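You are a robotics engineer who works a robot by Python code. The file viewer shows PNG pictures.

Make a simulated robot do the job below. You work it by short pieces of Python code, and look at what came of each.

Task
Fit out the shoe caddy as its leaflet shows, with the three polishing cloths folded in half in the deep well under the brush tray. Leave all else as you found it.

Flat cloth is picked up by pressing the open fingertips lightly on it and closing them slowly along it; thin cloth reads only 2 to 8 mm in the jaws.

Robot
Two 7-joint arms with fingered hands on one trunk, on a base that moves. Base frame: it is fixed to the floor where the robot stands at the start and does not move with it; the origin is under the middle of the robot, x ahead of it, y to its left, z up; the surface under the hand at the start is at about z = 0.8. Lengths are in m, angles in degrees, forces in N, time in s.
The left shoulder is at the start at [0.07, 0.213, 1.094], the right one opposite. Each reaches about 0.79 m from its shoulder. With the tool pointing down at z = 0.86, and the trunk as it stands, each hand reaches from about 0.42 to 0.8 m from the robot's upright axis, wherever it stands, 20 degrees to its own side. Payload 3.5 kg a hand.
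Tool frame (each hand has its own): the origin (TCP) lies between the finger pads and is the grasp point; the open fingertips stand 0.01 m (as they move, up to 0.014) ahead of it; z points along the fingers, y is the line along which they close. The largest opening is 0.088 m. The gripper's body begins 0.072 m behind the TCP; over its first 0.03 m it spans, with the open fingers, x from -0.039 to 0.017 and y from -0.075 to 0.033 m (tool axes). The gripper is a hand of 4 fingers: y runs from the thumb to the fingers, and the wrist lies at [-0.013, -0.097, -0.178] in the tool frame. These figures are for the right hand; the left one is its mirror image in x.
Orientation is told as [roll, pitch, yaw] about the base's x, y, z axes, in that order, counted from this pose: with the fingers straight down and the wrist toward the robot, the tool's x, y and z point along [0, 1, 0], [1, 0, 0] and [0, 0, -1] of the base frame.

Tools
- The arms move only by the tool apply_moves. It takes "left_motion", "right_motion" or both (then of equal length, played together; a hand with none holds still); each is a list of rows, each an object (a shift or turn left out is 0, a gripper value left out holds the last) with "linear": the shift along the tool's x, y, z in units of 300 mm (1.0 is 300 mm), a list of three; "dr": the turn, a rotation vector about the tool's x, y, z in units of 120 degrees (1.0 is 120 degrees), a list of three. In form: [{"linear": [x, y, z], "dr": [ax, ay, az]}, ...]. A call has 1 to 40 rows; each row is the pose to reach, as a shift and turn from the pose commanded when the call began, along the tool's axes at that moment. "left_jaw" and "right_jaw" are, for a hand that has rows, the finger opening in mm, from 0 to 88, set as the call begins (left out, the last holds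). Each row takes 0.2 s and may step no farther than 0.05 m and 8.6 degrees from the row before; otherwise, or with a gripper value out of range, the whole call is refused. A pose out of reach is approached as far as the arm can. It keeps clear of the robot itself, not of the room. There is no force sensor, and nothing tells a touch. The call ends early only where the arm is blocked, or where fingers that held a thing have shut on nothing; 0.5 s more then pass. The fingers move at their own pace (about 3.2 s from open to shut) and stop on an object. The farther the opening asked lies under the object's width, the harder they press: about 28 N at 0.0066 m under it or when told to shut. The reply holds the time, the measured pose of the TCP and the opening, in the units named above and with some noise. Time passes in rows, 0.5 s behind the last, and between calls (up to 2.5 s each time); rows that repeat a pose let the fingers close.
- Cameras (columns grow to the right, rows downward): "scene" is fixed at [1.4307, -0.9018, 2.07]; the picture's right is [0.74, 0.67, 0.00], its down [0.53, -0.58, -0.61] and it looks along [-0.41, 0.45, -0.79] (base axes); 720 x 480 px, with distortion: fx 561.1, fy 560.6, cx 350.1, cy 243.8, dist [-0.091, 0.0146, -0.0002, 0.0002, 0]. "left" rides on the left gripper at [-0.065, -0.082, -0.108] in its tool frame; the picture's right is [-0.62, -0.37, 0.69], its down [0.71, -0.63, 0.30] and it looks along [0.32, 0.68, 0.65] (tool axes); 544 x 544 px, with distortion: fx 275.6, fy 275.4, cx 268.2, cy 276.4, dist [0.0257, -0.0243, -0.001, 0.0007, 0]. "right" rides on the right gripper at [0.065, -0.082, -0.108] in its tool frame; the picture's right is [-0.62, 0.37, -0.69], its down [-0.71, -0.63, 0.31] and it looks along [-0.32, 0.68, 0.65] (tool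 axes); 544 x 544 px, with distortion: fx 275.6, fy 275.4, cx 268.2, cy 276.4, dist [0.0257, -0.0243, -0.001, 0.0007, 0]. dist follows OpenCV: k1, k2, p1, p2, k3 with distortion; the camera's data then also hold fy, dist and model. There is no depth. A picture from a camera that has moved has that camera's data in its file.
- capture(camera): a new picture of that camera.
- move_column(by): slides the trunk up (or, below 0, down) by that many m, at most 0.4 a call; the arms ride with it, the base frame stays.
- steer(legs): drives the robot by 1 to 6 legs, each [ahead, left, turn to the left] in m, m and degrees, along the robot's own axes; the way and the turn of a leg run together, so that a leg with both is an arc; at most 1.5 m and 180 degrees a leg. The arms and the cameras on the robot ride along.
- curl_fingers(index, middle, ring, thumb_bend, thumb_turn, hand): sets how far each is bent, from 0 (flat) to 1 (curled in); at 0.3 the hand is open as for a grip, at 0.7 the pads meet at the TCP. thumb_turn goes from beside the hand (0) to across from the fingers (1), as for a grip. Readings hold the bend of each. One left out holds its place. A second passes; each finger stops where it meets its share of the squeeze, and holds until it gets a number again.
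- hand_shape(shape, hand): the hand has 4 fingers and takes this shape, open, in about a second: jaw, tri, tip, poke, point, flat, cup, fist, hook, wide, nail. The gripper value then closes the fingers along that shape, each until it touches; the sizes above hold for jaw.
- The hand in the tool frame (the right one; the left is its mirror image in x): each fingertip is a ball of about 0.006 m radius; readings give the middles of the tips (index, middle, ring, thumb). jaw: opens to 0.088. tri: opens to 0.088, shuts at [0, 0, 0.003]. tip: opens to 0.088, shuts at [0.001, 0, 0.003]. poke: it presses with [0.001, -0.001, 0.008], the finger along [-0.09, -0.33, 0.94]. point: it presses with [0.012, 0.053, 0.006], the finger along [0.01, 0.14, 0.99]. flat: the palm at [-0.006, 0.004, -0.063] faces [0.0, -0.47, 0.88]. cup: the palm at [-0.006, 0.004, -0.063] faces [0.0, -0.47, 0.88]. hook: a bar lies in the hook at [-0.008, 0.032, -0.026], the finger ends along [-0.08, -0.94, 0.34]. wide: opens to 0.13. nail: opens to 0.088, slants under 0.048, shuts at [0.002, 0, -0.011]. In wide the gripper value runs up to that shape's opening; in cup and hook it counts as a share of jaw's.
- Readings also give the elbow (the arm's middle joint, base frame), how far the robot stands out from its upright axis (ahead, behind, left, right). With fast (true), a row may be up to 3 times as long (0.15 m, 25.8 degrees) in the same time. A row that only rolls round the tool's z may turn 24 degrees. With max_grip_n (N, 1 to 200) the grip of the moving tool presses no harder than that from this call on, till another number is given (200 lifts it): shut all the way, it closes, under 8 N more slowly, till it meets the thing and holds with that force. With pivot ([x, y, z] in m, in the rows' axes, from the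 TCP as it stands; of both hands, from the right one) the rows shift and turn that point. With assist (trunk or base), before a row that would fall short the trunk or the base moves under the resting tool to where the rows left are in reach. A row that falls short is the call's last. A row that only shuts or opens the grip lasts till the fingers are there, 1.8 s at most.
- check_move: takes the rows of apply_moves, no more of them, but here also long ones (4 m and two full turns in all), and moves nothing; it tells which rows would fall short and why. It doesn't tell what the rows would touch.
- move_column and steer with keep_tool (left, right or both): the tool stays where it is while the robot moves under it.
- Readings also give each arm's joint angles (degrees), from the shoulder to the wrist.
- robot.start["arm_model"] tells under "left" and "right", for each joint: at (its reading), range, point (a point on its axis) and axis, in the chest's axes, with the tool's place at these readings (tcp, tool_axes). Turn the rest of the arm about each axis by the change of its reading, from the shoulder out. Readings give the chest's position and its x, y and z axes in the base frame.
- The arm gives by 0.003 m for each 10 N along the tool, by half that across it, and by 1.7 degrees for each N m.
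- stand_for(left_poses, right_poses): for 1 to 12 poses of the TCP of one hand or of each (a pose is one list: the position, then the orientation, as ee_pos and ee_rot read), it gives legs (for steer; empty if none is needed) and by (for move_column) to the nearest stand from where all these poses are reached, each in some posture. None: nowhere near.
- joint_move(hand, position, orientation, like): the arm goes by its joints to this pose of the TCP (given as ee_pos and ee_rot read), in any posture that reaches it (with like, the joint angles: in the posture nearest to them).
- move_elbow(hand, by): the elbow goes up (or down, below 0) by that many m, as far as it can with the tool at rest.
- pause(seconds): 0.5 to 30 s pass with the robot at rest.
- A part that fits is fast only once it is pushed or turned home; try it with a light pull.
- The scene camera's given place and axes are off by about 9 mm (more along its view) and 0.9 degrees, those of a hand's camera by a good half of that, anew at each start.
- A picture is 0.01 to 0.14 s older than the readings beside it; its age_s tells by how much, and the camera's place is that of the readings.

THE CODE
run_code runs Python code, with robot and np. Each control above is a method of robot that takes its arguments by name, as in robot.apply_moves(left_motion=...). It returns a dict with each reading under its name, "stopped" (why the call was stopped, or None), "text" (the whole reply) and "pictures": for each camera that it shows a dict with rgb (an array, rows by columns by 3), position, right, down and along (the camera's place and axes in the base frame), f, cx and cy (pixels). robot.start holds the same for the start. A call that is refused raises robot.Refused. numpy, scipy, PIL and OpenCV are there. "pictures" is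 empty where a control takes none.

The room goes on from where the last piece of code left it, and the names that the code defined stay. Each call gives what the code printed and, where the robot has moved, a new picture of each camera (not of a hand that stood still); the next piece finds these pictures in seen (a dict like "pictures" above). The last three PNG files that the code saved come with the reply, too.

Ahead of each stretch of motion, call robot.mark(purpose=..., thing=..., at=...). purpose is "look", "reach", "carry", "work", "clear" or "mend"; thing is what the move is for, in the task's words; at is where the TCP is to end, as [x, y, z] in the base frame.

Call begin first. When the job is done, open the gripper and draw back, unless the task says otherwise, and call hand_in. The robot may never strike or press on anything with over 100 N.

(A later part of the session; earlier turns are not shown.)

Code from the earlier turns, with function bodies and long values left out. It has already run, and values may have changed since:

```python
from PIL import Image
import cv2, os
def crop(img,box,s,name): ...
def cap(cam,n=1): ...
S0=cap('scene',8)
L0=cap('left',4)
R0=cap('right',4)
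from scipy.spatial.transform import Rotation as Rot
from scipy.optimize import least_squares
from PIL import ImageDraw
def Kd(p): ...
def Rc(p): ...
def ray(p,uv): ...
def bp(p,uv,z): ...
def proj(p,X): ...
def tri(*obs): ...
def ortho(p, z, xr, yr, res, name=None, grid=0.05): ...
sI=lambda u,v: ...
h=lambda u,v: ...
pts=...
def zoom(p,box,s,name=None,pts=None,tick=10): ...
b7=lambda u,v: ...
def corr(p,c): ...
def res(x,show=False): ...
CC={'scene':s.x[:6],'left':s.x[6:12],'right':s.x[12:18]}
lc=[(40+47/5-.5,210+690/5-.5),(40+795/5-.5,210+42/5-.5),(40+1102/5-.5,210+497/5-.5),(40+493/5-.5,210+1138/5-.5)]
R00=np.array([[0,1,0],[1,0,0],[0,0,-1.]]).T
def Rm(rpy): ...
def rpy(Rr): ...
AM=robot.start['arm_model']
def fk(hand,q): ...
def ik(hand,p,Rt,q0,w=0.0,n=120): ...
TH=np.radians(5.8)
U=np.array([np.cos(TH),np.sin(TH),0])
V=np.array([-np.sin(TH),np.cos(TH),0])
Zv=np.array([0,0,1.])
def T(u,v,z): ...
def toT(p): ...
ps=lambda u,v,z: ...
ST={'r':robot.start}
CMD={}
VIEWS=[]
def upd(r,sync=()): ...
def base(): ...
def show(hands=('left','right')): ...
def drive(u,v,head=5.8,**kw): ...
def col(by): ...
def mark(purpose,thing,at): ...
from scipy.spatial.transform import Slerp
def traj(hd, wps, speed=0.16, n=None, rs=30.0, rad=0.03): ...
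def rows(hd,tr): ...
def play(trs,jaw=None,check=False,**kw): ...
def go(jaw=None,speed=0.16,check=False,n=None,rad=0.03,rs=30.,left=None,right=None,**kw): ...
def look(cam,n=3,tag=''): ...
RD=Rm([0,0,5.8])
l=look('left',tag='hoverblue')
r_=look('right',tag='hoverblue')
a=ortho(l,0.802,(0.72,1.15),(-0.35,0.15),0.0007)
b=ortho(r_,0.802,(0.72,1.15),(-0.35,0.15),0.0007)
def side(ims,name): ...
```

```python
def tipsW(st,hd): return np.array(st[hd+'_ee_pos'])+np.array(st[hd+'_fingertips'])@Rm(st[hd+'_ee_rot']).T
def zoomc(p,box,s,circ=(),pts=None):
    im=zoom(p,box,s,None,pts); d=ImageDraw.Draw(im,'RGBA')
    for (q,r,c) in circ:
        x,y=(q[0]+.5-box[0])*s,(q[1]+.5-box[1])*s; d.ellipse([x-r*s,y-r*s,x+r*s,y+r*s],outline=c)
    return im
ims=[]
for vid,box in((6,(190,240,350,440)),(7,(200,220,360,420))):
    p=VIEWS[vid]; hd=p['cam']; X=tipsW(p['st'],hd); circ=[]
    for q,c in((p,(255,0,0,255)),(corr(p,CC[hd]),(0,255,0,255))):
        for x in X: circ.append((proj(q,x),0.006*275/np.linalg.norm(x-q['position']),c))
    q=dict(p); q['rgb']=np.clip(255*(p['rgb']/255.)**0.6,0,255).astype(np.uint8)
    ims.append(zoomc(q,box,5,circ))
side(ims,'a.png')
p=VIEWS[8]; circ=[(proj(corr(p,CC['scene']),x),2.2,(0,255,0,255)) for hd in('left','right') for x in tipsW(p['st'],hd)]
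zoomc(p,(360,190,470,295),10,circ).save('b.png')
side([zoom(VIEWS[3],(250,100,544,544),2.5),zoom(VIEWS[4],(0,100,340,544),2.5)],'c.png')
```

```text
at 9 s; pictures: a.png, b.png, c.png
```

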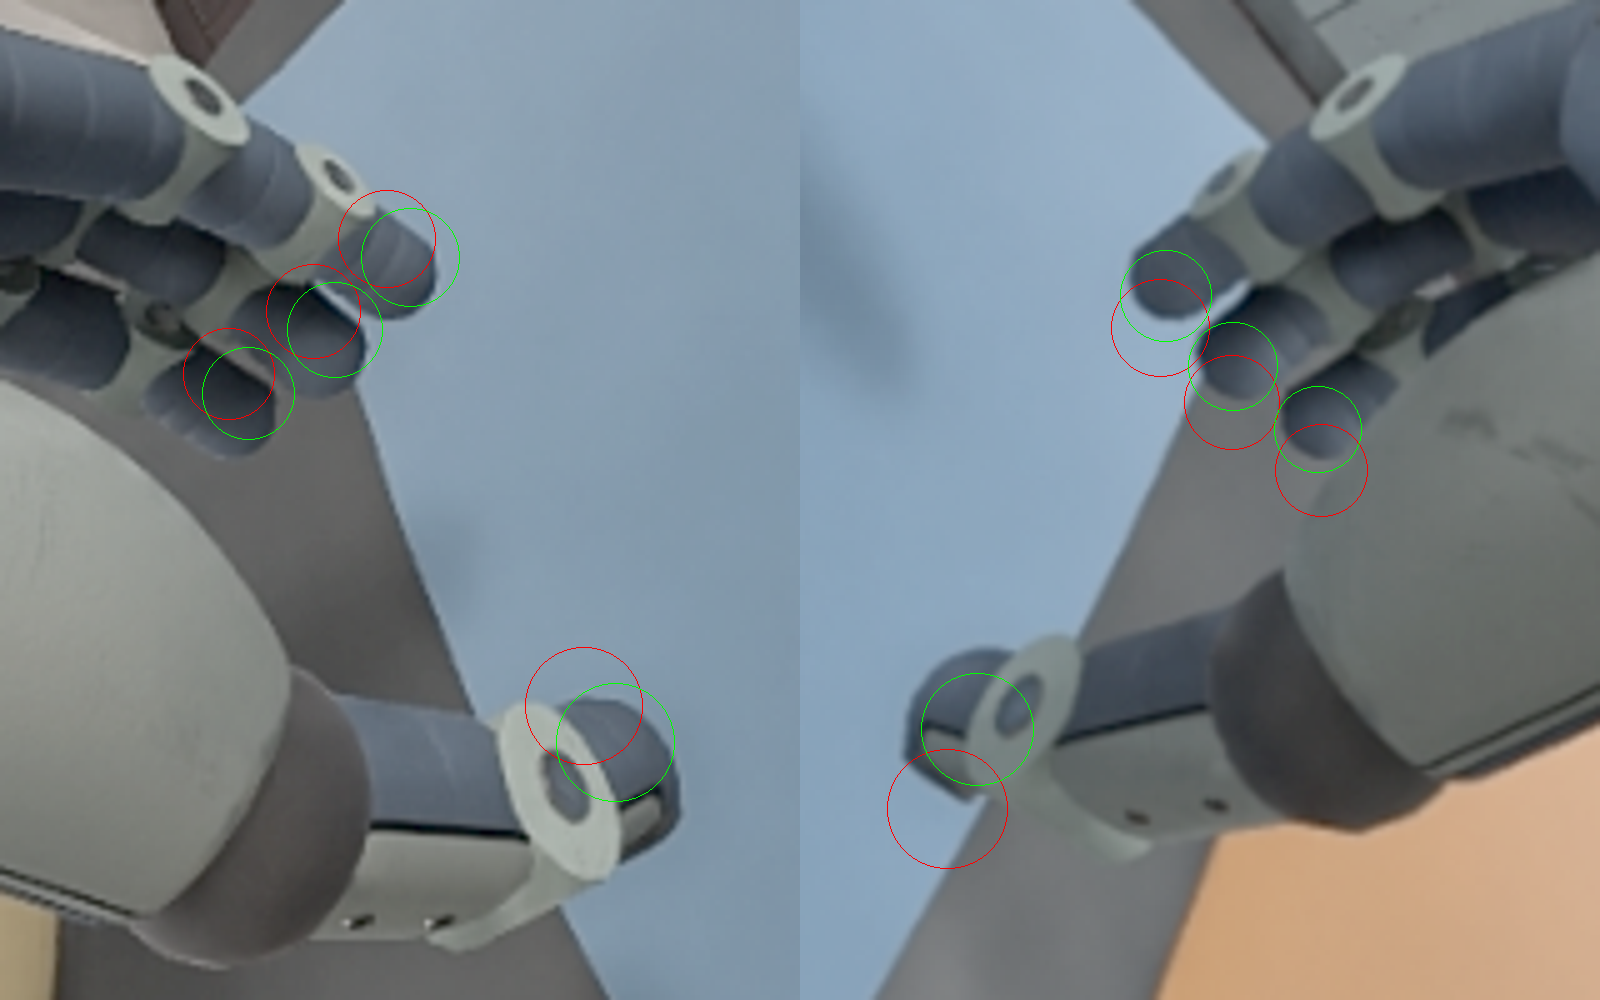

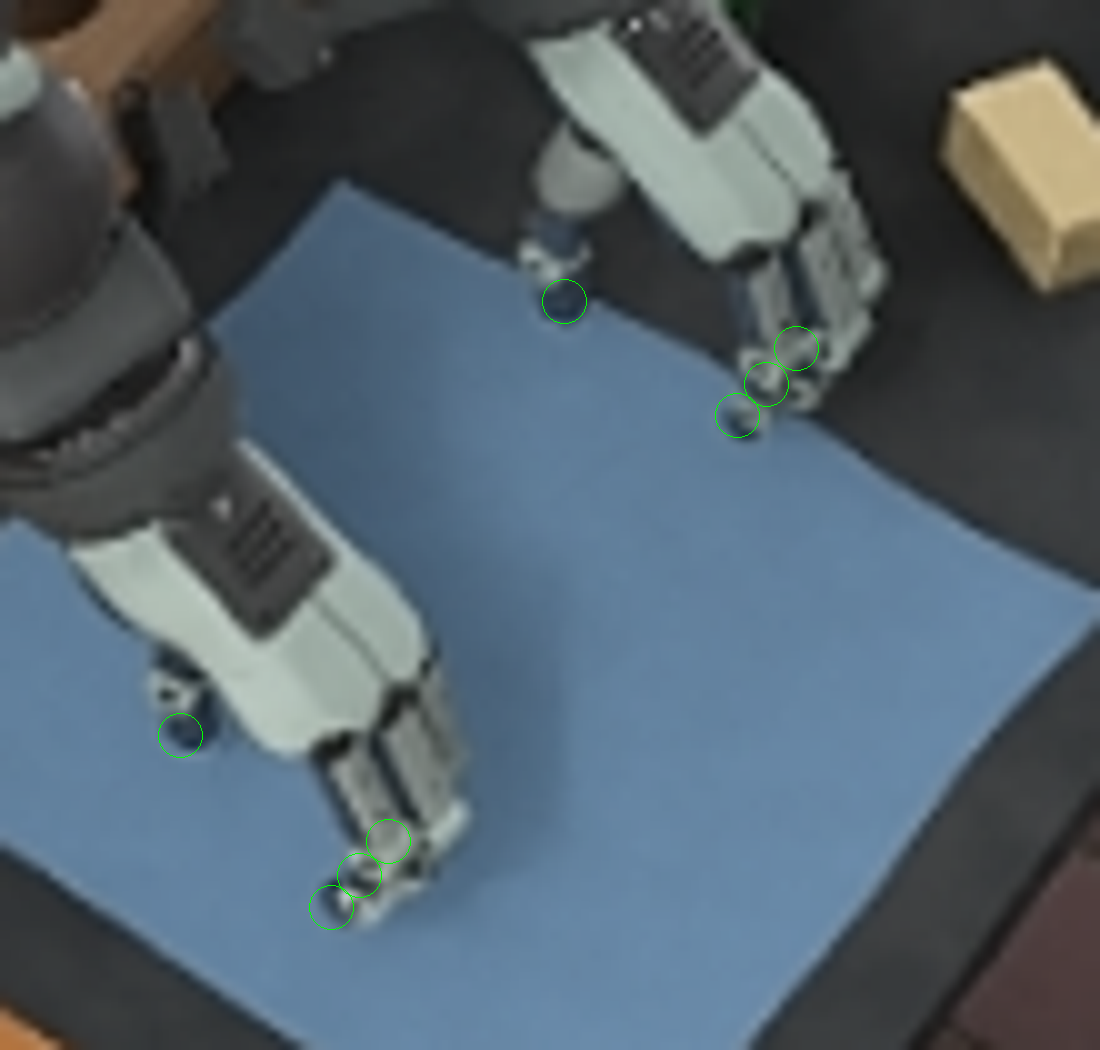

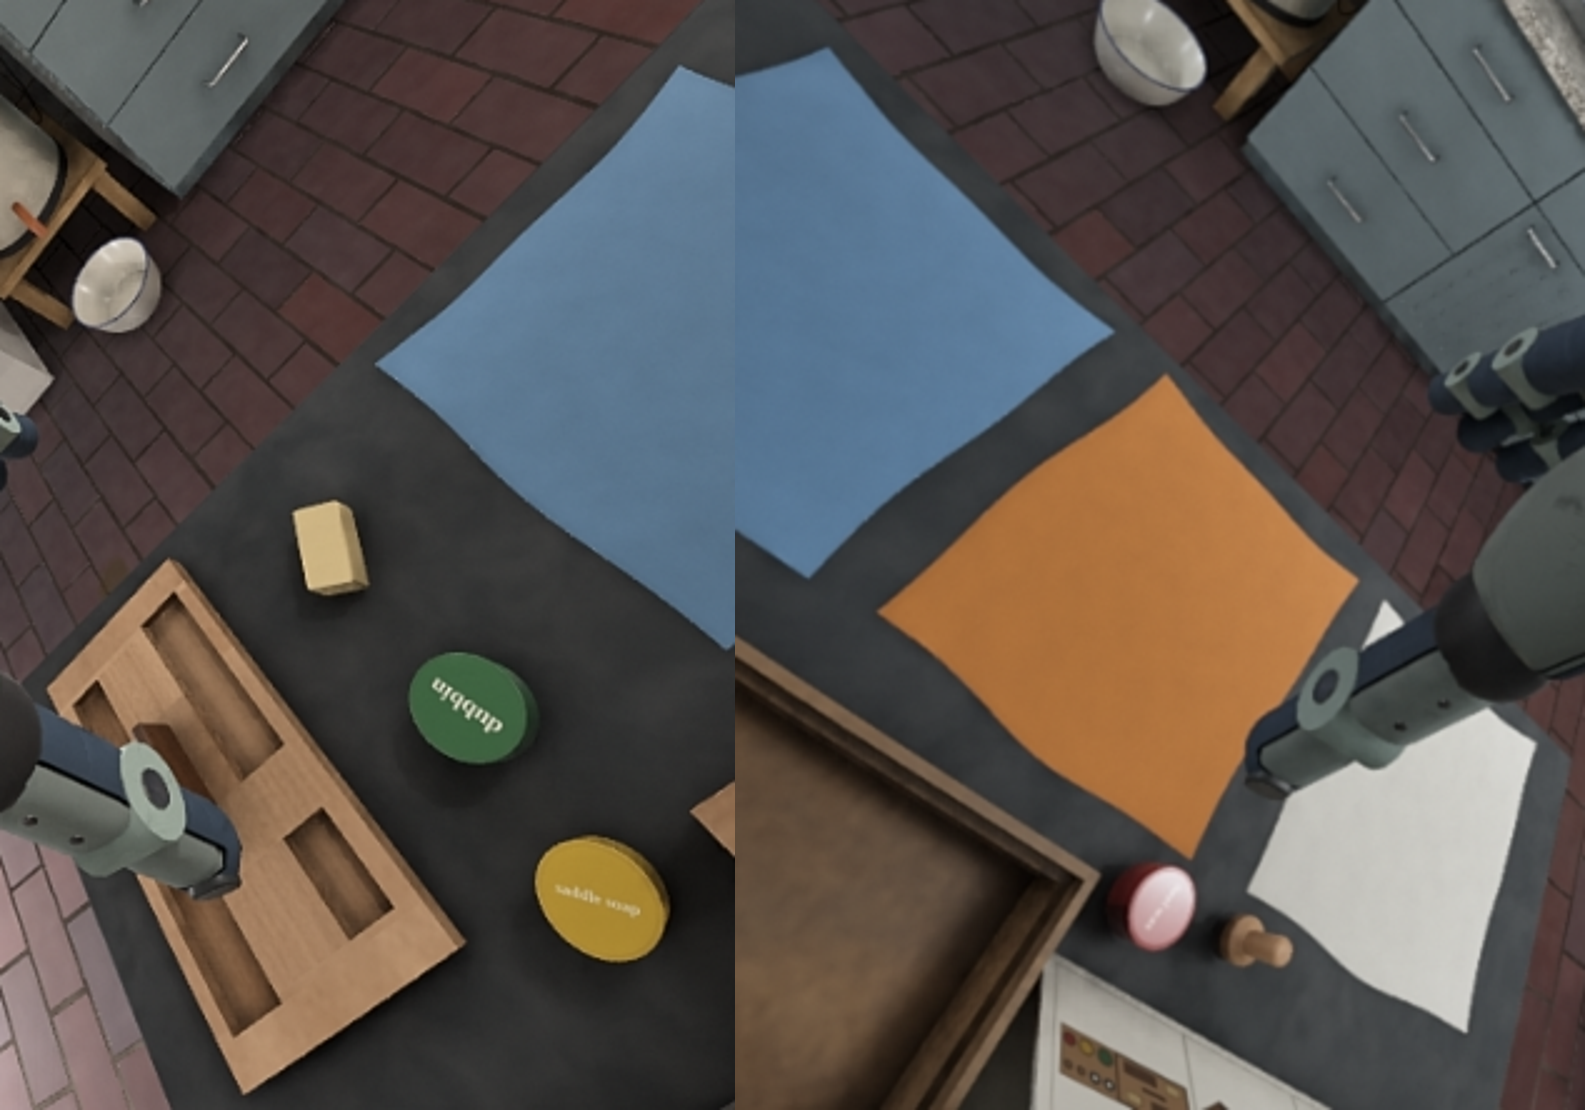

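```python
OBS=[]
for n in pts:
    if n=='brushA': continue
    for p,uv in pts[n]: OBS.append((p['id'],n,np.array(uv,float)))
def add(vid,f,**kw):
    for n,uv in kw.items(): OBS.append((vid,n,np.array(f(*uv),float)))
zf=lambda x0,y0,s,ox=0:(lambda u,v:(x0+(u-ox)/s-.5,y0+v/s-.5))
idn=lambda u,v:(u,v)
add(3,zf(250,100,2.5),bluecorner=(374,365),bluecorner2=(680,65),blueC3=(727,651),grn=(469,708),yel=(600,900),cornerFL=(691,811),trayA=(459,942),trayB=(245,1093),trayC=(168,558),trayP1=(348,938),trayP2=(284,838),trayP3=(243,779),trayP4=(142,626),trayP5=(233,1036),trayD=(47,690))
add(4,zf(0,100,2.5,735),bluecorner=(829,47),bluecorner2=(1116,331),blueC4=(809,579),orangeC=(1168,373),orangeC2=(1359,581),orangeC3=(1193,860),orangeC4=(876,612),whiteC1=(1384,599),whiteC2=(1538,743),whiteC3=(1467,1034),whiteC4=(1246,892),cornerFR=(1100,876),red=(1160,908),leafBL=(1045,953))
add(0,b7,blueC4=(921,879),orangeC4=(879,950),cornerFR=(452,1110),leafBL=(355,1188))
add(0,sI,trayD=(1195,423))
add(0,zf(40,210,5),red=(1110,568),whiteC4=(1078,746))
add(0,idn,orangeC2=(349.5,407.5),orangeC3=(269,342),whiteC1=(341.5,421),whiteC3=(180,443))
add(6,idn,bluecorner=(239.5,260.5),bluecorner2=(443.5,4.5))
add(7,idn,bluecorner=(100,7))
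PL={'top':['cornerFL','cornerFR','holeRed','holeYel','holeGrn','holeD1','holeD2','holeB1','holeB2','wellNL'],
    'cloth':['bluecorner','bluecorner2','blueC3','blueC4','orangeC','orangeC2','orangeC3','orangeC4','whiteC1','whiteC2','whiteC3','whiteC4','tablecorner'],
    'tray':['trayA','trayB','trayC','trayD','trayP1','trayP2','trayP3','trayP4','trayP5']}
PLS={'top':.0004,'cloth':.001,'tray':.0004}
TIPOBS=[]
for vid,f,L_ in((6,zf(190,240,5),[(388,272),(318,350),(228,408),(615,770)]),(7,zf(200,220,5,800),[(1175,272),(1242,352),(1325,413),(972,722)])):
    for i,uv in enumerate(L_): TIPOBS.append((vid,i,np.array(f(*uv))))
for vid in(1,2,3,4,6,7):
    p=VIEWS[vid]; hd=p['cam']; Rt=Rm(p['st'][hd+'_ee_rot']); print(hd,Rt.T@(p['position']-np.array(p['st'][hd+'_ee_pos'])),Rt.T@p['along'],Rt.T@p['right'])
PT={}; VC={}
def BA(verbose=True,sv=(0.0015,0.2),thr=1.5):
    vids=sorted({o[0] for o in OBS if VIEWS[o[0]]['cam']!='scene'}); nm=sorted({o[1] for o in OBS}); pl=list(PL)
    ni={n:i for i,n in enumerate(nm)}; ck=['scene','left','right']
    X0=[]
    for n in nm:
        ob=[(corr(VIEWS[v],CC[VIEWS[v]['cam']]),uv) for v,m,uv in OBS if m==n]
        X0.append(PT[n] if n in PT else tri(*ob)[0] if len(ob)>1 else bp(ob[0][0],ob[0][1],0.803))
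    X0=np.array(X0); byv={}
    for v,n,uv in OBS: byv.setdefault(v,([],[])); byv[v][0].append(ni[n]); byv[v][1].append(uv)
    def unpack(x):
        a=18; b=a+6*len(vids); c=b+len(pl); return x[:a].reshape(3,6),x[a:b].reshape(-1,6),x[b:c],x[c:].reshape(-1,3)
    def f(x,show=False):
        C,D,Z,X=unpack(x); r=[]
        for v,(ii,uv) in byv.items():
            p=VIEWS[v]; c=C[ck.index(p['cam'])]+(D[vids.index(v)] if v in vids else 0)
            e=proj(corr(p,c),X[ii]).reshape(-1,2)-np.array(uv); r.append(e.ravel()/0.5)
            if show:
                for i,ee in zip(ii,e):
                    if np.abs(ee).max()>thr: print('bad',v,nm[i],ee.round(1))
        for v,i,uv in TIPOBS:
            p=VIEWS[v]; e=proj(corr(p,C[ck.index(p['cam'])]),tipsW(p['st'],p['cam'])[i])-uv; r.append(e/2.0)
            if show: print('tip',v,i,e.round(1),end='; ')
        for k,z in zip(pl,Z): r.append(np.array([(X[ni[n],2]-z)/PLS[k] for n in PL[k] if n in ni]))
        r.append(C[0]/np.r_[.006,.006,.009,[np.radians(.6)]*3]); r.append((C[1:]/np.r_[[.004]*3,[np.radians(.4)]*3]).ravel())
        r.append((D/np.r_[[sv[0]]*3,[np.radians(sv[1])]*3]).ravel()); r.append(((X-X0)/0.5).ravel())
        return np.concatenate(r)
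    x0=np.r_[np.concatenate([CC[k] for k in ck]),np.concatenate([VC.get(v,np.zeros(6)) for v in vids]),[np.mean([X0[ni[n],2] for n in PL[k] if n in ni]) for k in pl],X0.ravel()]
    s=least_squares(f,x0,loss='soft_l1',f_scale=2,x_scale=0.01,max_nfev=30); C,D,Z,X=unpack(s.x); f(s.x,verbose)
    for k,c in zip(ck,C): CC[k]=c
    for v,d in zip(vids,D): VC[v]=d
    for n in nm: PT[n]=X[ni[n]]
    print('\ncost',s.cost,dict(zip(pl,Z.round(4)))); print(C)
    for v in vids: print(v,VIEWS[v]['cam'],VIEWS[v]['tag'],toT(Rc(VIEWS[v])@VC[v][:3]),np.degrees(VC[v][3:]).round(2))
BA()
for n in PT: print(n,toT(PT[n]))
```

```text
left [-0.0656 -0.0822 -0.1095] [0.3245 0.6835 0.6539] [-0.6209 -0.3676  0.6924]
right [ 0.0657 -0.0826 -0.1069] [-0.3239  0.6844  0.6532] [-0.6193  0.3686 -0.6933]
left [-0.0658 -0.0825 -0.1092] [0.3245 0.6833 0.6541] [-0.6203 -0.3682  0.6925]
right [ 0.0656 -0.0824 -0.1073] [-0.3241  0.6843  0.6532] [-0.6194  0.3683 -0.6933]
left [-0.0658 -0.0824 -0.1095] [0.3245 0.6834 0.6541] [-0.6206 -0.368   0.6924]
right [ 0.0655 -0.0823 -0.107 ] [-0.3238  0.6837  0.6539] [-0.6186  0.3699 -0.6931]
tip 6 0 [1.5 0.3]; tip 6 1 [ 0.4 -0.7]; tip 6 2 [1.2 0.3]; tip 6 3 [-3.4 -0.2]; tip 7 0 [-0.9  1. ]; tip 7 1 [-0.3 -0.4]; tip 7 2 [0.6 0.5]; tip 7 3 [0.5 0.3]; 
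cost 48.84673274925189 {'top': np.float64(0.8588), 'cloth': np.float64(0.7956), 'tray': np.float64(0.8131)}
[[-0.0011  0.0095 -0.0019 -0.0102  0.0056 -0.0057]
 [-0.0002 -0.005   0.0041 -0.006  -0.0054 -0.0023]
 [-0.0012  0.0067 -0.0055  0.0024 -0.0009  0.0122]]
1 left start [-0.0003 -0.     -0.0006] [-0.17 -0.05  0.05]
2 right start [-0.0013  0.0011  0.0015] [ 0.01 -0.11 -0.03]
3 left high [ 0.0009 -0.0001 -0.0005] [-0.02 -0.04 -0.14]
4 right high [ 0.0003  0.0005 -0.0013] [0.11 0.03 0.12]
6 left hoverblue [-0.0008 -0.0004  0.0012] [0.08 0.01 0.01]
7 right hoverblue [ 0.0007 -0.0006  0.0004] [-0.02  0.07  0.06]
blueC3 [ 0.7884 -0.0761  0.7956]
blueC4 [ 0.7921 -0.3392  0.7959]
bluecorner [ 1.0559 -0.0771  0.7962]
bluecorner2 [ 1.0583 -0.3396  0.7958]
bot1 [0.5539 0.0343 0.886 ]
bot2 [0.5912 0.2395 0.8865]
cornerFL [ 0.7418 -0.0122  0.8587]
cornerFR [ 0.7454 -0.559   0.8589]
daub [0.5276 0.2637 0.8637]
grn [0.8291 0.0386 0.8293]
holeB1 [ 0.5963 -0.15    0.8588]
holeB2 [ 0.5971 -0.2073  0.8588]
holeD1 [ 0.5959 -0.0446  0.8588]
holeD2 [ 0.5964 -0.0946  0.8588]
holeGrn [ 0.695  -0.1937  0.8587]
holeRed [ 0.6943 -0.0476  0.8588]
holeYel [ 0.6948 -0.1156  0.8588]
leafBL [ 0.7068 -0.5814  0.7981]
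leafbase [ 0.4853 -1.0217  0.7942]
orangeC [ 1.0659 -0.3914  0.7955]
orangeC2 [ 1.0528 -0.6536  0.7953]
orangeC3 [ 0.7883 -0.6393  0.796 ]
orangeC4 [ 0.7984 -0.3764  0.7957]
red [ 0.7519 -0.6195  0.8265]
tablecorner [0.4736 0.3794 0.7953]
trayA [0.7435 0.1319 0.8129]
trayB [0.7327 0.3071 0.8131]
trayC [1.046  0.1514 0.813 ]
trayD [1.0375 0.3268 0.813 ]
trayP1 [0.7714 0.1879 0.8133]
trayP2 [0.8327 0.1914 0.8131]
trayP3 [0.8764 0.1963 0.8132]
trayP4 [1.0183 0.2057 0.8132]
trayP5 [0.7588 0.2948 0.813 ]
wellNL [ 0.5542 -0.2411  0.8588]
whiteC1 [ 1.0581 -0.6898  0.7951]
whiteC2 [ 1.0667 -0.9549  0.7956]
whiteC3 [ 0.7979 -0.955   0.7962]
whiteC4 [ 0.7911 -0.6924  0.795 ]
yel [0.7306 0.0516 0.8295]
at 9 s; pictures: none, as the robot has not moved
```

```python
def cv_(vid): 
    p=VIEWS[vid]; return corr(p,CC[p['cam']]+VC.get(vid,0))
def orthoT(p,z,ur,vr,res,name=None,grid=0.02,gamma=1):
    us=np.arange(ur[1],ur[0],-res); vs=np.arange(vr[1],vr[0],-res)
    Vv,Uu=np.meshgrid(vs,us); X=Uu.reshape(-1,1)*U+Vv.reshape(-1,1)*V+z*Zv; uv=proj(p,X).astype(np.float32)
    im=cv2.remap(p['rgb'],uv[:,0].reshape(Uu.shape),uv[:,1].reshape(Uu.shape),cv2.INTER_CUBIC)
    if gamma!=1: im=np.clip(255*(im/255.)**gamma,0,255).astype(np.uint8)
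    I=Image.fromarray(im)
    if grid:
        d=ImageDraw.Draw(I,'RGBA')
        for x in np.arange(np.ceil(ur[0]/grid)*grid,ur[1],grid):
            r=(ur[1]-x)/res; d.line([(0,r),(I.width,r)],fill=(0,255,255,50)); d.text((2,r+1),'%.2f'%x,fill=(255,255,0,255))
        for y in np.arange(np.ceil(vr[0]/grid)*grid,vr[1],grid):
            c=(vr[1]-y)/res; d.line([(c,0),(c,I.height)],fill=(0,255,255,50)); d.text((c+2,2),'%.2f'%y,fill=(255,255,0,255))
    if name: I.save(name)
    return I
im=np.array(orthoT(cv_(0),0.7956,(0.775,1.078),(-0.97,-0.05),0.001,grid=0)).astype(float).max(2)
for nm_,vs in(('blue',np.arange(-.09,-.335,-.03)),('orange',np.arange(-.40,-.64,-.03)),('white',np.arange(-.70,-.83,-.03))):
    o=[]
    for v in vs:
        c=im[:,int(round((-0.05-v)/0.001))]; idx=np.where(c>(np.median(c)+60)/2)[0]; o.append((round(v,2),round(1.078-idx[0]*.001,3),round(1.078-idx[-1]*.001,3),round(1.078-(idx[0]+idx[-1])*.0005,4)))
    print(nm_,np.array(o).T)
mark('reach','blue polishing cloth',T(.918,-.207,.805))
go(left=[(T(.919,-.113,.825),RD),(T(.919,-.113,.8055),RD)],right=[(T(.919,-.303,.825),RD),(T(.919,-.303,.804),RD)],speed=0.05)
show()
```

```text
blue [[-0.09   -0.12   -0.15   -0.18   -0.21   -0.24   -0.27   -0.3    -0.33  ]
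 [ 1.053   1.049   1.048   1.048   1.049   1.048   1.047   1.05    1.056 ]
 [ 0.79    0.791   0.789   0.785   0.783   0.785   0.789   0.791   0.791 ]
 [ 0.9215  0.92    0.9185  0.9165  0.916   0.9165  0.918   0.9205  0.9235]]
orange [[-0.4    -0.43   -0.46   -0.49   -0.52   -0.55   -0.58   -0.61  ]
 [ 1.062   1.057   1.053   1.053   1.052   1.049   1.047   1.048 ]
 [ 0.798   0.797   0.792   0.787   0.786   0.787   0.789   0.788 ]
 [ 0.93    0.927   0.9225  0.92    0.919   0.918   0.918   0.918 ]]
white [[-0.7    -0.73   -0.76   -0.79   -0.82  ]
 [ 1.057   1.054   1.052   1.053   1.054 ]
 [ 0.792   0.794   0.793   0.79    0.788 ]
 [ 0.9245  0.924   0.9225  0.9215  0.921 ]]
t 10.7 stopped None base [ 0.2964 -0.208 ] 5.8 chest z 1.2328
left T [ 0.9181 -0.1126  0.8084] rot [0.1, -0.1, 5.7] err [-0.0009  0.0004  0.0029] w 0.0513 elb [0.664 0.018 1.202] q [88.2, 6.5, 40.7, 64.9, 28.5, 17.5, -23.1]
   tips [[-0.0051, 0.0302, 0.0036], [0.009, 0.031, 0.0031], [0.0235, 0.0299, 0.0001], [0.0008, -0.0308, 0.0036]]
right T [ 0.918  -0.3024  0.8075] rot [-0.2, -0.2, 5.6] err [-0.001   0.0006  0.0035] w 0.0517 elb [ 0.661 -0.435  1.196] q [86.9, 6.3, 43.2, 63.6, 29.6, 18.0, -25.2]
   tips [[0.0055, 0.031, 0.004], [-0.0091, 0.0296, 0.003], [-0.023, 0.0321, 0.0001], [0.0006, -0.0322, 0.0038]]
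at 11 s; pictures: scene, right, left
```

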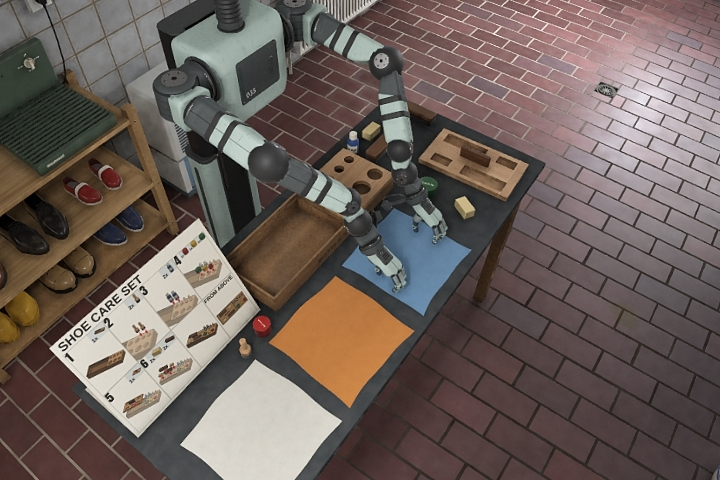

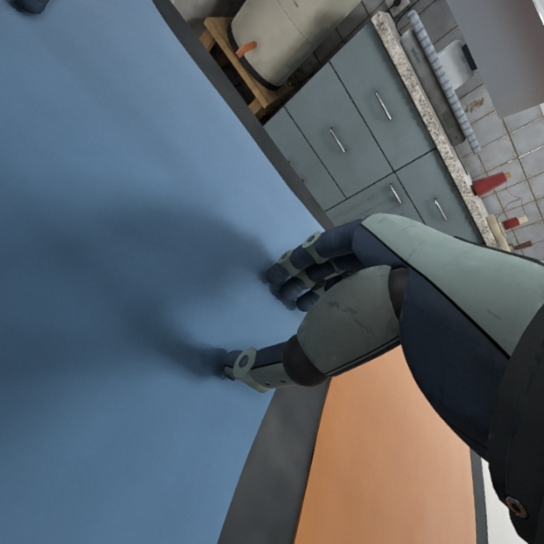

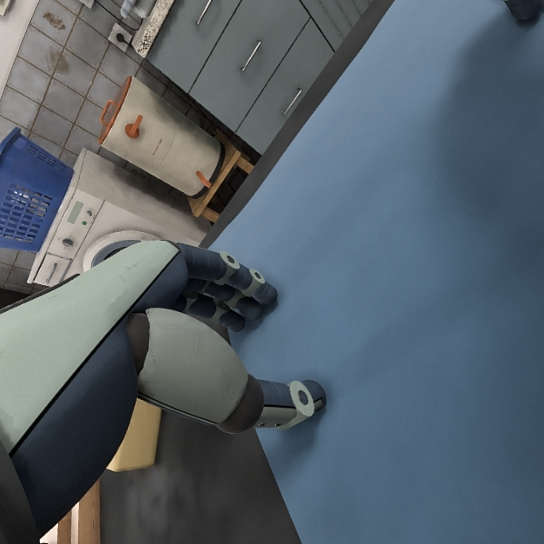

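```python
look('left',tag='touchblue'); look('right',tag='touchblue')
mark('work','blue polishing cloth',T(.918,-.207,.805))
go(left=[(T(.919,-.113,.805),RD)],right=[(T(.919,-.303,.8025),RD)],jaw=0,n=9)
show()
```

```text
t 15.4 stopped None base [ 0.2965 -0.208 ] 5.8 chest z 1.2328
left T [ 0.9182 -0.1123  0.8096] rot [0.1, -0.3, 5.7] err [-0.0008  0.0007  0.0046] w 0.0065 elb [0.664 0.018 1.202] q [88.4, 6.6, 40.7, 65.2, 28.5, 17.7, -23.0]
   tips [[-0.0046, 0.0121, 0.0037], [0.0078, 0.0092, 0.0045], [0.0231, 0.0043, -0.0007], [-0.0049, 0.0029, -0.002]]
right T [ 0.919  -0.3023  0.8073] rot [-0.2, -0.4, 5.6] err [-0.      0.0007  0.0048] w 0.0036 elb [ 0.661 -0.435  1.195] q [86.8, 6.2, 43.2, 63.3, 29.5, 18.0, -25.2]
   tips [[0.0043, 0.0112, 0.0033], [-0.0088, 0.0129, 0.0029], [-0.0229, 0.0041, -0.001], [-0.0009, 0.0023, 0.0014]]
at 15 s; pictures: scene, right, left
```

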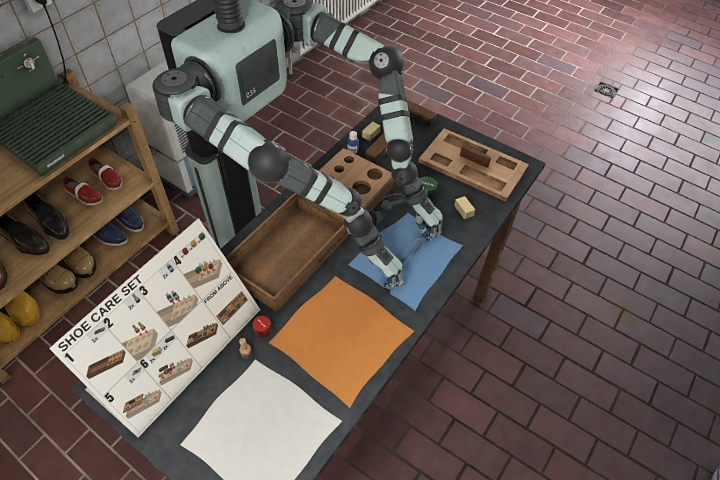

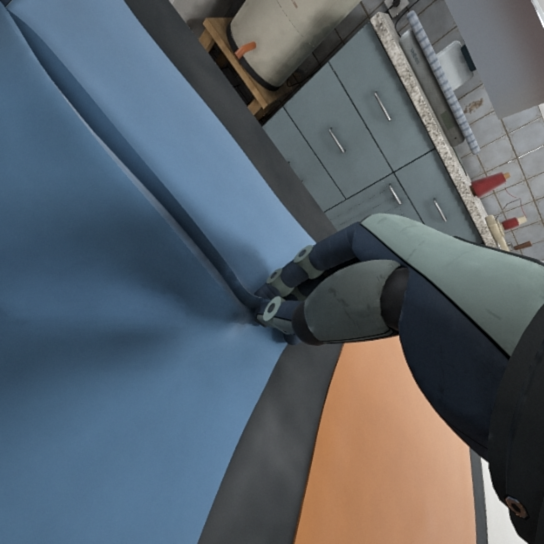

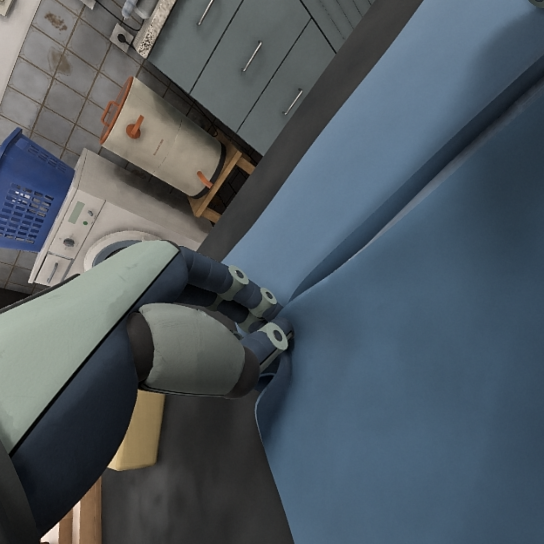

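```python
s_=look('scene',3,'pinchblue'); a=orthoT(s_,0.797,(0.75,1.1),(-0.38,-0.04),0.0005)
mark('work','blue polishing cloth',T(.918,-.207,.98))
go(left=[(T(.919,-.113,.98),RD)],right=[(T(.919,-.303,.979),RD)],speed=0.08)
show()
s_=look('scene',3,'liftblue'); side([a,zoom(s_,(340,130,500,300),4.5)],'a.png')
```

```text
t 18.5 stopped None base [ 0.2965 -0.208 ] 5.8 chest z 1.2335
left T [ 0.9171 -0.1126  0.9809] rot [0.1, 0.0, 5.6] err [-0.0019  0.0004  0.0009] w 0.006 elb [0.647 0.05  1.327] q [112.3, 13.3, 47.9, 84.2, 43.7, 10.4, -17.8]
   tips [[-0.0046, 0.0121, 0.0037], [0.0078, 0.0092, 0.0045], [0.0231, 0.0043, -0.0007], [-0.0049, 0.0029, -0.002]]
right T [ 0.918  -0.3023  0.9809] rot [-0.2, 0.0, 5.6] err [-0.001   0.0007  0.0019] w 0.0031 elb [ 0.647 -0.467  1.319] q [110.5, 13.3, 51.2, 82.6, 46.0, 11.2, -19.5]
   tips [[0.0043, 0.0112, 0.0033], [-0.0077, 0.0123, 0.0025], [-0.0236, 0.0063, 0.0], [-0.0014, 0.0036, 0.0013]]
at 19 s; pictures: scene, right, left, a.png
```

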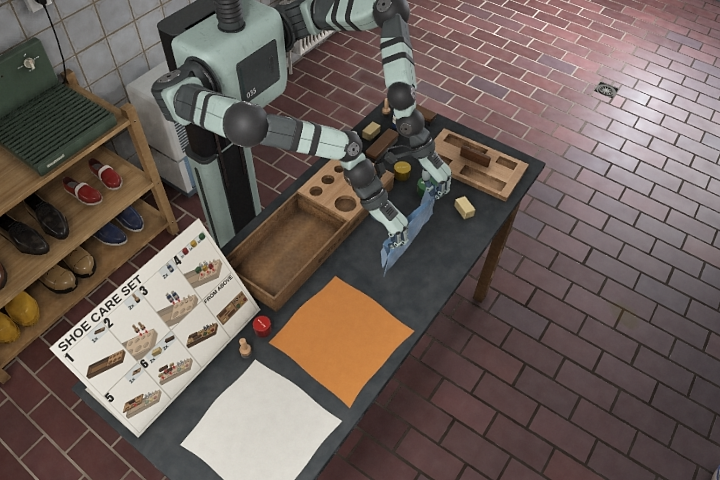

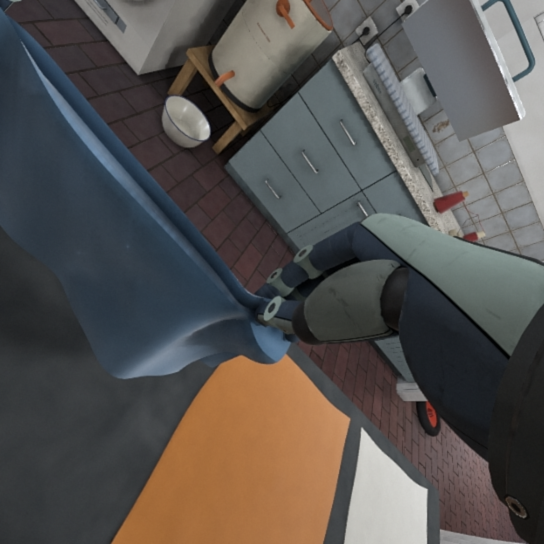

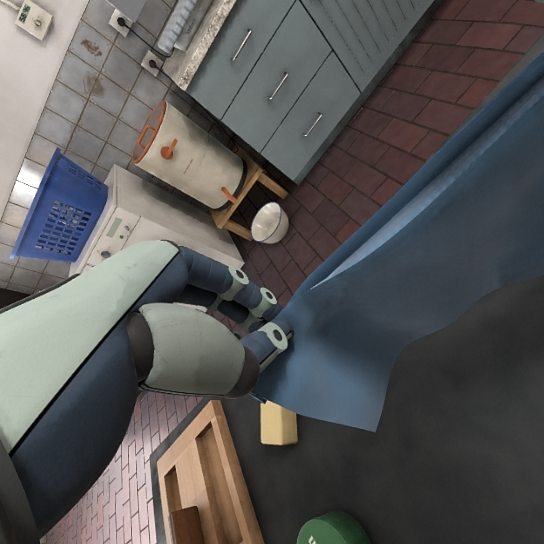

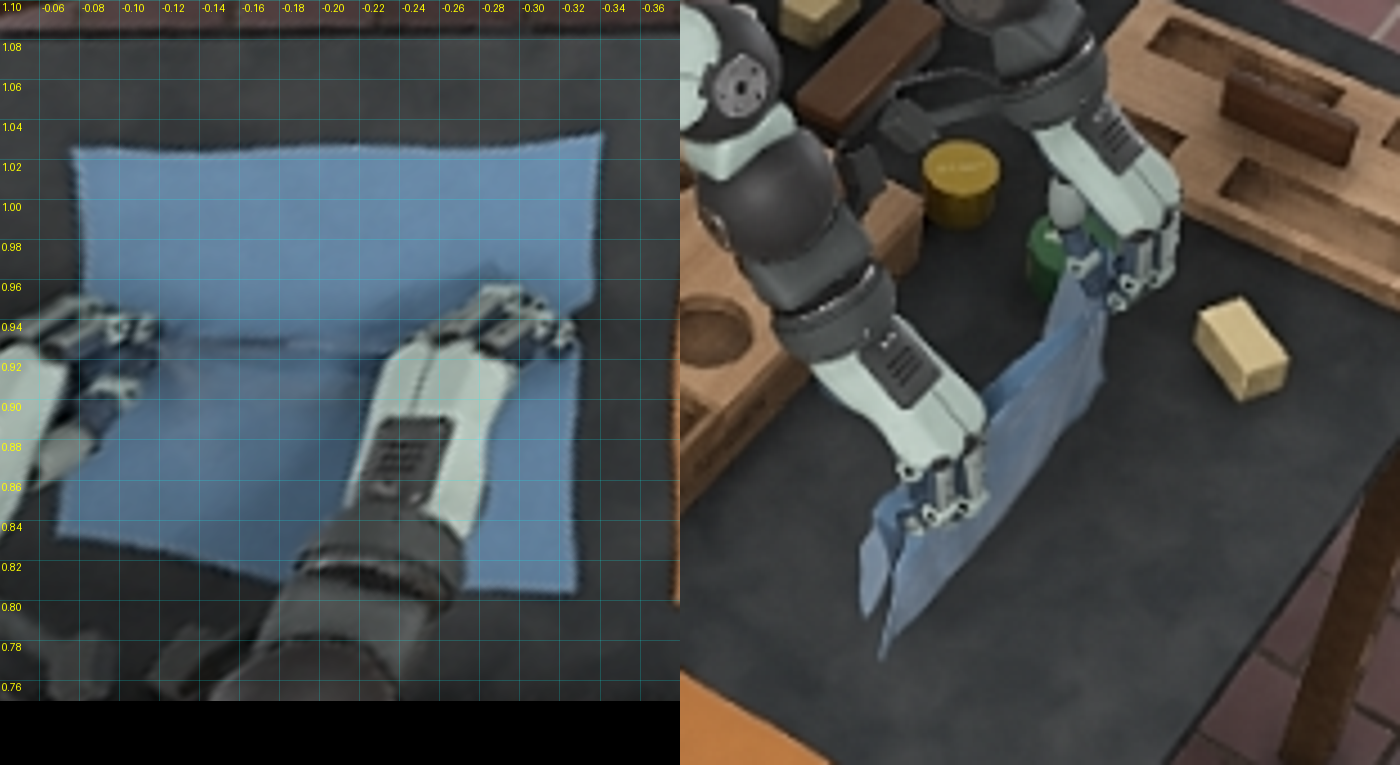

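```python
mark('carry','blue polishing cloth',T(.80,-.402,.98))
drive(0.18,-0.402); show()
def both(wl,vc,hw=0.095,dz=(0,0)):
    return dict(left=[(T(u,vc+hw,z+dz[0]),Rr) for u,z,Rr in wl],right=[(T(u,vc-hw,z+dz[1]),Rr) for u,z,Rr in wl])
LAY=[(.745,.95,RD),(.69,.915,RD),(.645,.86,RD),(.603,.822,RD)]
print(go(**both(LAY,-.402),check=True))
def drawbox(p,lines,box,s):
    im=zoom(p,box,s); d=ImageDraw.Draw(im,'RGBA')
    for ln in lines:
        ln=np.array(ln); X=np.concatenate([np.linspace(ln[i],ln[i+1],15) for i in range(len(ln)-1)]); q=(proj(p,X)+.5-np.array(box[:2]))*s
        for x,y in q: d.ellipse([x-1,y-1,x+1,y+1],fill=(255,0,255,255))
    return im
def rect(u0,u1,v0,v1,z): return [T(u0,v0,z),T(u1,v0,z),T(u1,v1,z),T(u0,v1,z),T(u0,v0,z)]
r_=look('right',tag='atwell'); l=look('left',tag='atwell')
side([orthoT(l,.8588,(.53,.8),(-.6,-.18),.0006,gamma=.6),orthoT(r_,.8588,(.53,.8),(-.6,-.18),.0006,gamma=.6)],'a.png')
orthoT(cv_(2),.8588,(.53,.8),(-.6,0),.0004,'b.png',gamma=.6)
```

```text
t 21.2 stopped None base [ 0.1755 -0.3994] 5.3 chest z 1.2338
left T [ 0.7946 -0.3028  0.9811] rot [0.1, 0.0, 5.5] err [0. 0. 0.] w 0.006 elb [ 0.526 -0.139  1.327] q [112.3, 13.3, 47.9, 84.1, 43.7, 10.4, -17.8]
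   tips [[-0.0046, 0.0121, 0.0037], [0.0078, 0.0092, 0.0045], [0.0231, 0.0043, -0.0007], [-0.0049, 0.0029, -0.002]]
right T [ 0.7944 -0.4931  0.9807] rot [-0.1, -0.1, 5.4] err [0. 0. 0.] w 0.0031 elb [ 0.523 -0.658  1.319] q [110.5, 13.4, 51.1, 82.7, 45.9, 11.3, -19.6]
   tips [[0.0043, 0.0112, 0.0033], [-0.0077, 0.0123, 0.0025], [-0.0236, 0.0063, 0.0], [-0.0014, 0.0036, 0.0013]]
every row is in reach
left fingertips at the last pose, as now bent (base frame): [[0.645, -0.248, 0.818], [0.639, -0.235, 0.818], [0.633, -0.221, 0.821], [0.634, -0.249, 0.824]]
right fingertips at the last pose, as now bent (base frame): [[0.661, -0.428, 0.819], [0.663, -0.44, 0.82], [0.659, -0.455, 0.822], [0.653, -0.434, 0.821]]
at 22 s; pictures: scene, right, left, a.png, b.png
```

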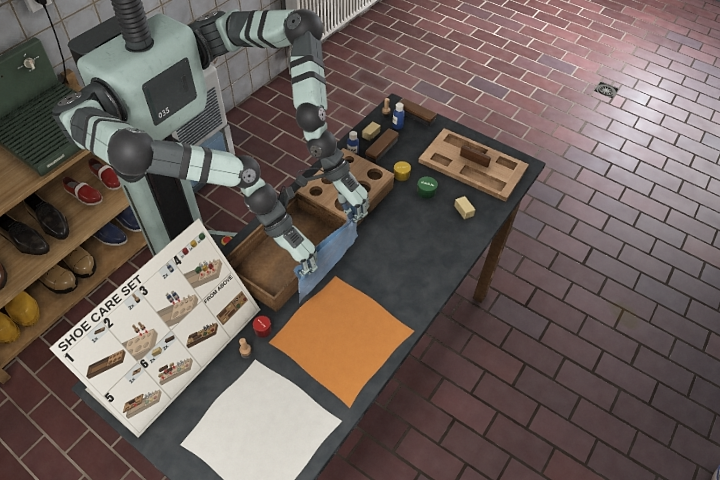

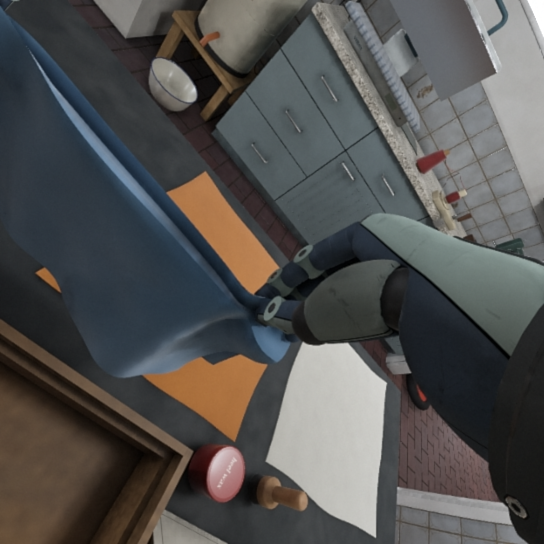

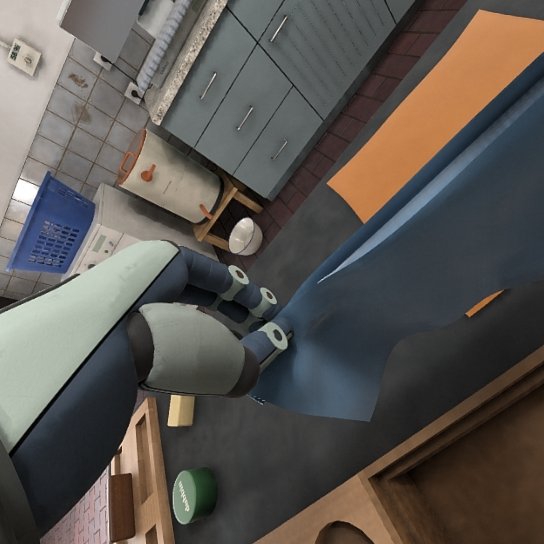

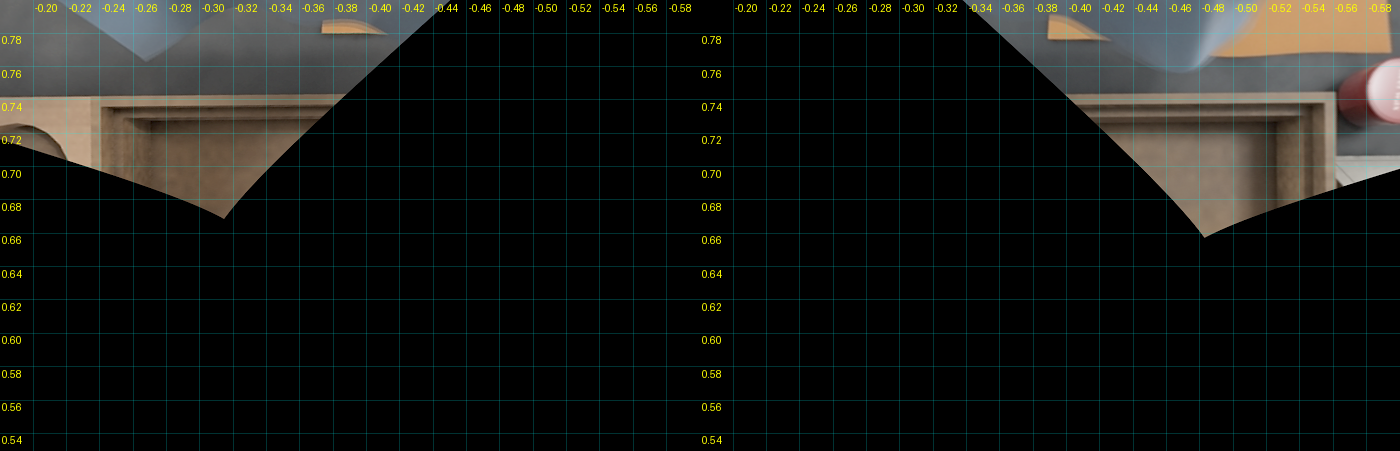

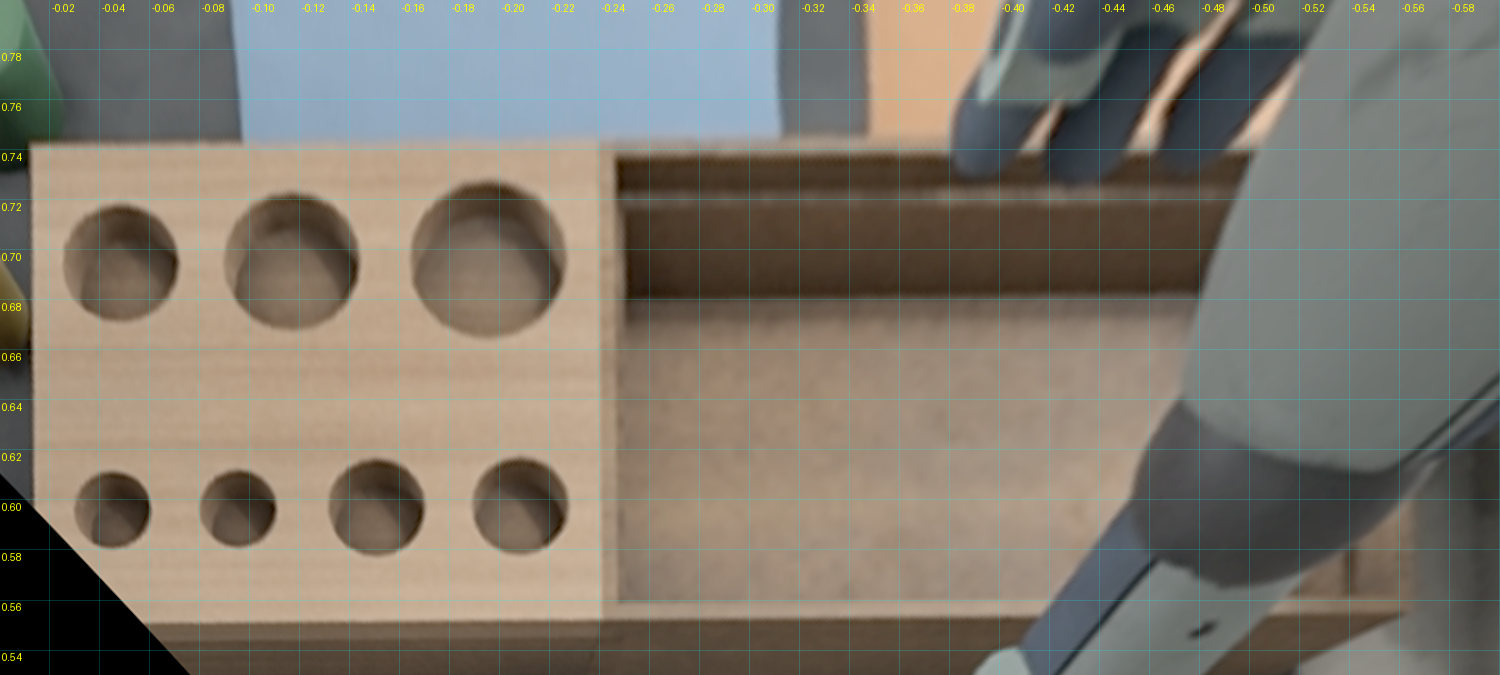

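```python
Sx=cv_(0); lb=bp(Sx,lc[2:],0.799); 
for z in(1.05,1.06,1.07):
    t=bp(Sx,lc[:2],z); print(z,toT(t).ravel(),np.linalg.norm(t[0]-t[1]),np.linalg.norm(lb[0]-lb[1]))
lt=bp(Sx,lc[:2],1.062)
LEAF=np.array([(1-b)*((1-a)*lb[0]+a*lb[1])+b*((1-a)*lt[1]+a*lt[0]) for a in np.linspace(0,1,44) for b in np.linspace(0,1,31)])
def segd(X,a,b):
    t=np.clip((X-a)@(b-a)/((b-a)@(b-a)+1e-12),0,1); return np.linalg.norm(X-a-t[:,None]*(b-a),axis=1).min()
def chest(u=None,v=None,head=None,z=None):
    r=ST['r']
    if u is None: return np.array(r['chest position']),np.array(r['chest axes']).T
    return T(u,v,z),Rot.from_euler('z',head,degrees=True).as_matrix()
def clear(hd,q,ch=None,X=None):
    c,A=ch or chest(); x,Rr,P_,_=fk(hd,q); P_=P_@A.T+c; x=A@x+c; X=LEAF if X is None else X
    return np.array([segd(X,P_[1],P_[3])-.05,segd(X,P_[3],P_[4])-.043,segd(X,P_[4],P_[5])-.042,segd(X,P_[5],x+(P_[5]-x)*.45)-.04,segd(X,x+(P_[5]-x)*.45,x)-.035]).round(3)
def sim(hd,poses,ch=None,q=None,pr=True):
    c,A=ch or chest(); q=np.array(ST['r'][hd+'_joint angles']) if q is None else q
    for p,Rr in poses:
        q,e,P_=ik(hd,A.T@(p-c),A.T@Rr,q)
        if pr: print(hd,toT(p).round(3),'e',round(e,3),q.round(0),'elb',toT(A@P_[3]+c).round(2),'clr',clear(hd,q,(c,A)))
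    return q
sim('right',both(LAY,-.402)['right'])
```

```text
1.05 [ 0.5485 -1.0052  1.05    0.5472 -0.5761  1.05  ] 0.4290554405206153 0.42415794521726385
1.06 [ 0.5563 -1.0056  1.06    0.555  -0.5808  1.06  ] 0.42483099049132633 0.42415794521726385
1.07 [ 0.564  -1.0061  1.07    0.5628 -0.5854  1.07  ] 0.4206065404620374 0.42415794521726385
right [ 0.745 -0.497  0.95 ] e 0.0 [109.  17.  50.  95.  46.  20. -14.] elb [ 0.52 -0.68  1.31] clr [0.2   0.122 0.092 0.094 0.1  ]
right [ 0.69  -0.497  0.915] e 0.0 [107.  18.  49. 107.  48.  31.  -7.] elb [ 0.53 -0.68  1.3 ] clr [0.188 0.083 0.045 0.046 0.056]
right [ 0.645 -0.497  0.86 ] e 0.0 [100.  16.  45. 111.  46.  42.  -2.] elb [ 0.53 -0.67  1.26] clr [0.151 0.04  0.03  0.035 0.047]
right [ 0.603 -0.497  0.822] e 0.0 [ 93.  14.  43. 113.  47.  51.   3.] elb [ 0.54 -0.66  1.23] clr [0.118 0.023 0.041 0.064 0.075]
at 22 s; pictures: none, as the robot has not moved
```

```python
mark('carry','blue polishing cloth',T(.603,-.402,.822))
go(**both([(.745,.95,RD),(.69,.915,RD),(.66,.875,RD)],-.402),speed=0.08); show()
print(clear('right',ST['r']['right_joint angles'])); sim('right',both(LAY[2:],-.402)['right'])
s_=look('scene',3,'lay1'); zoom(s_,(170,120,400,330),5,'a.png')
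```

```text
t 25.2 stopped None base [ 0.1755 -0.3994] 5.3 chest z 1.2335
left T [ 0.66   -0.3067  0.8744] rot [0.1, 0.0, 5.5] err [-0.      0.0003 -0.0006] w 0.006 elb [ 0.536 -0.135  1.281] q [103.4, 13.8, 44.2, 109.9, 46.4, 37.9, 0.7]
   tips [[-0.0046, 0.0121, 0.0037], [0.0078, 0.0092, 0.0045], [0.0231, 0.0043, -0.0007], [-0.0049, 0.0029, -0.002]]
right T [ 0.66   -0.4963  0.8747] rot [-0.1, -0.1, 6.1] err [ 0.      0.0007 -0.0003] w 0.0031 elb [ 0.53  -0.675  1.275] q [102.2, 16.4, 45.9, 110.0, 46.2, 38.9, -3.1]
   tips [[0.0043, 0.0112, 0.0033], [-0.0077, 0.0123, 0.0025], [-0.0236, 0.0063, 0.0], [-0.0014, 0.0036, 0.0013]]
[0.164 0.052 0.031 0.033 0.045]
right [ 0.645 -0.497  0.86 ] e 0.0 [100.  16.  45. 111.  46.  42.  -2.] elb [ 0.53 -0.67  1.26] clr [0.152 0.04  0.03  0.035 0.047]
right [ 0.603 -0.497  0.822] e 0.0 [ 93.  14.  43. 113.  47.  50.   3.] elb [ 0.54 -0.66  1.23] clr [0.119 0.024 0.041 0.064 0.075]
at 25 s; pictures: scene, right, left, a.png
```

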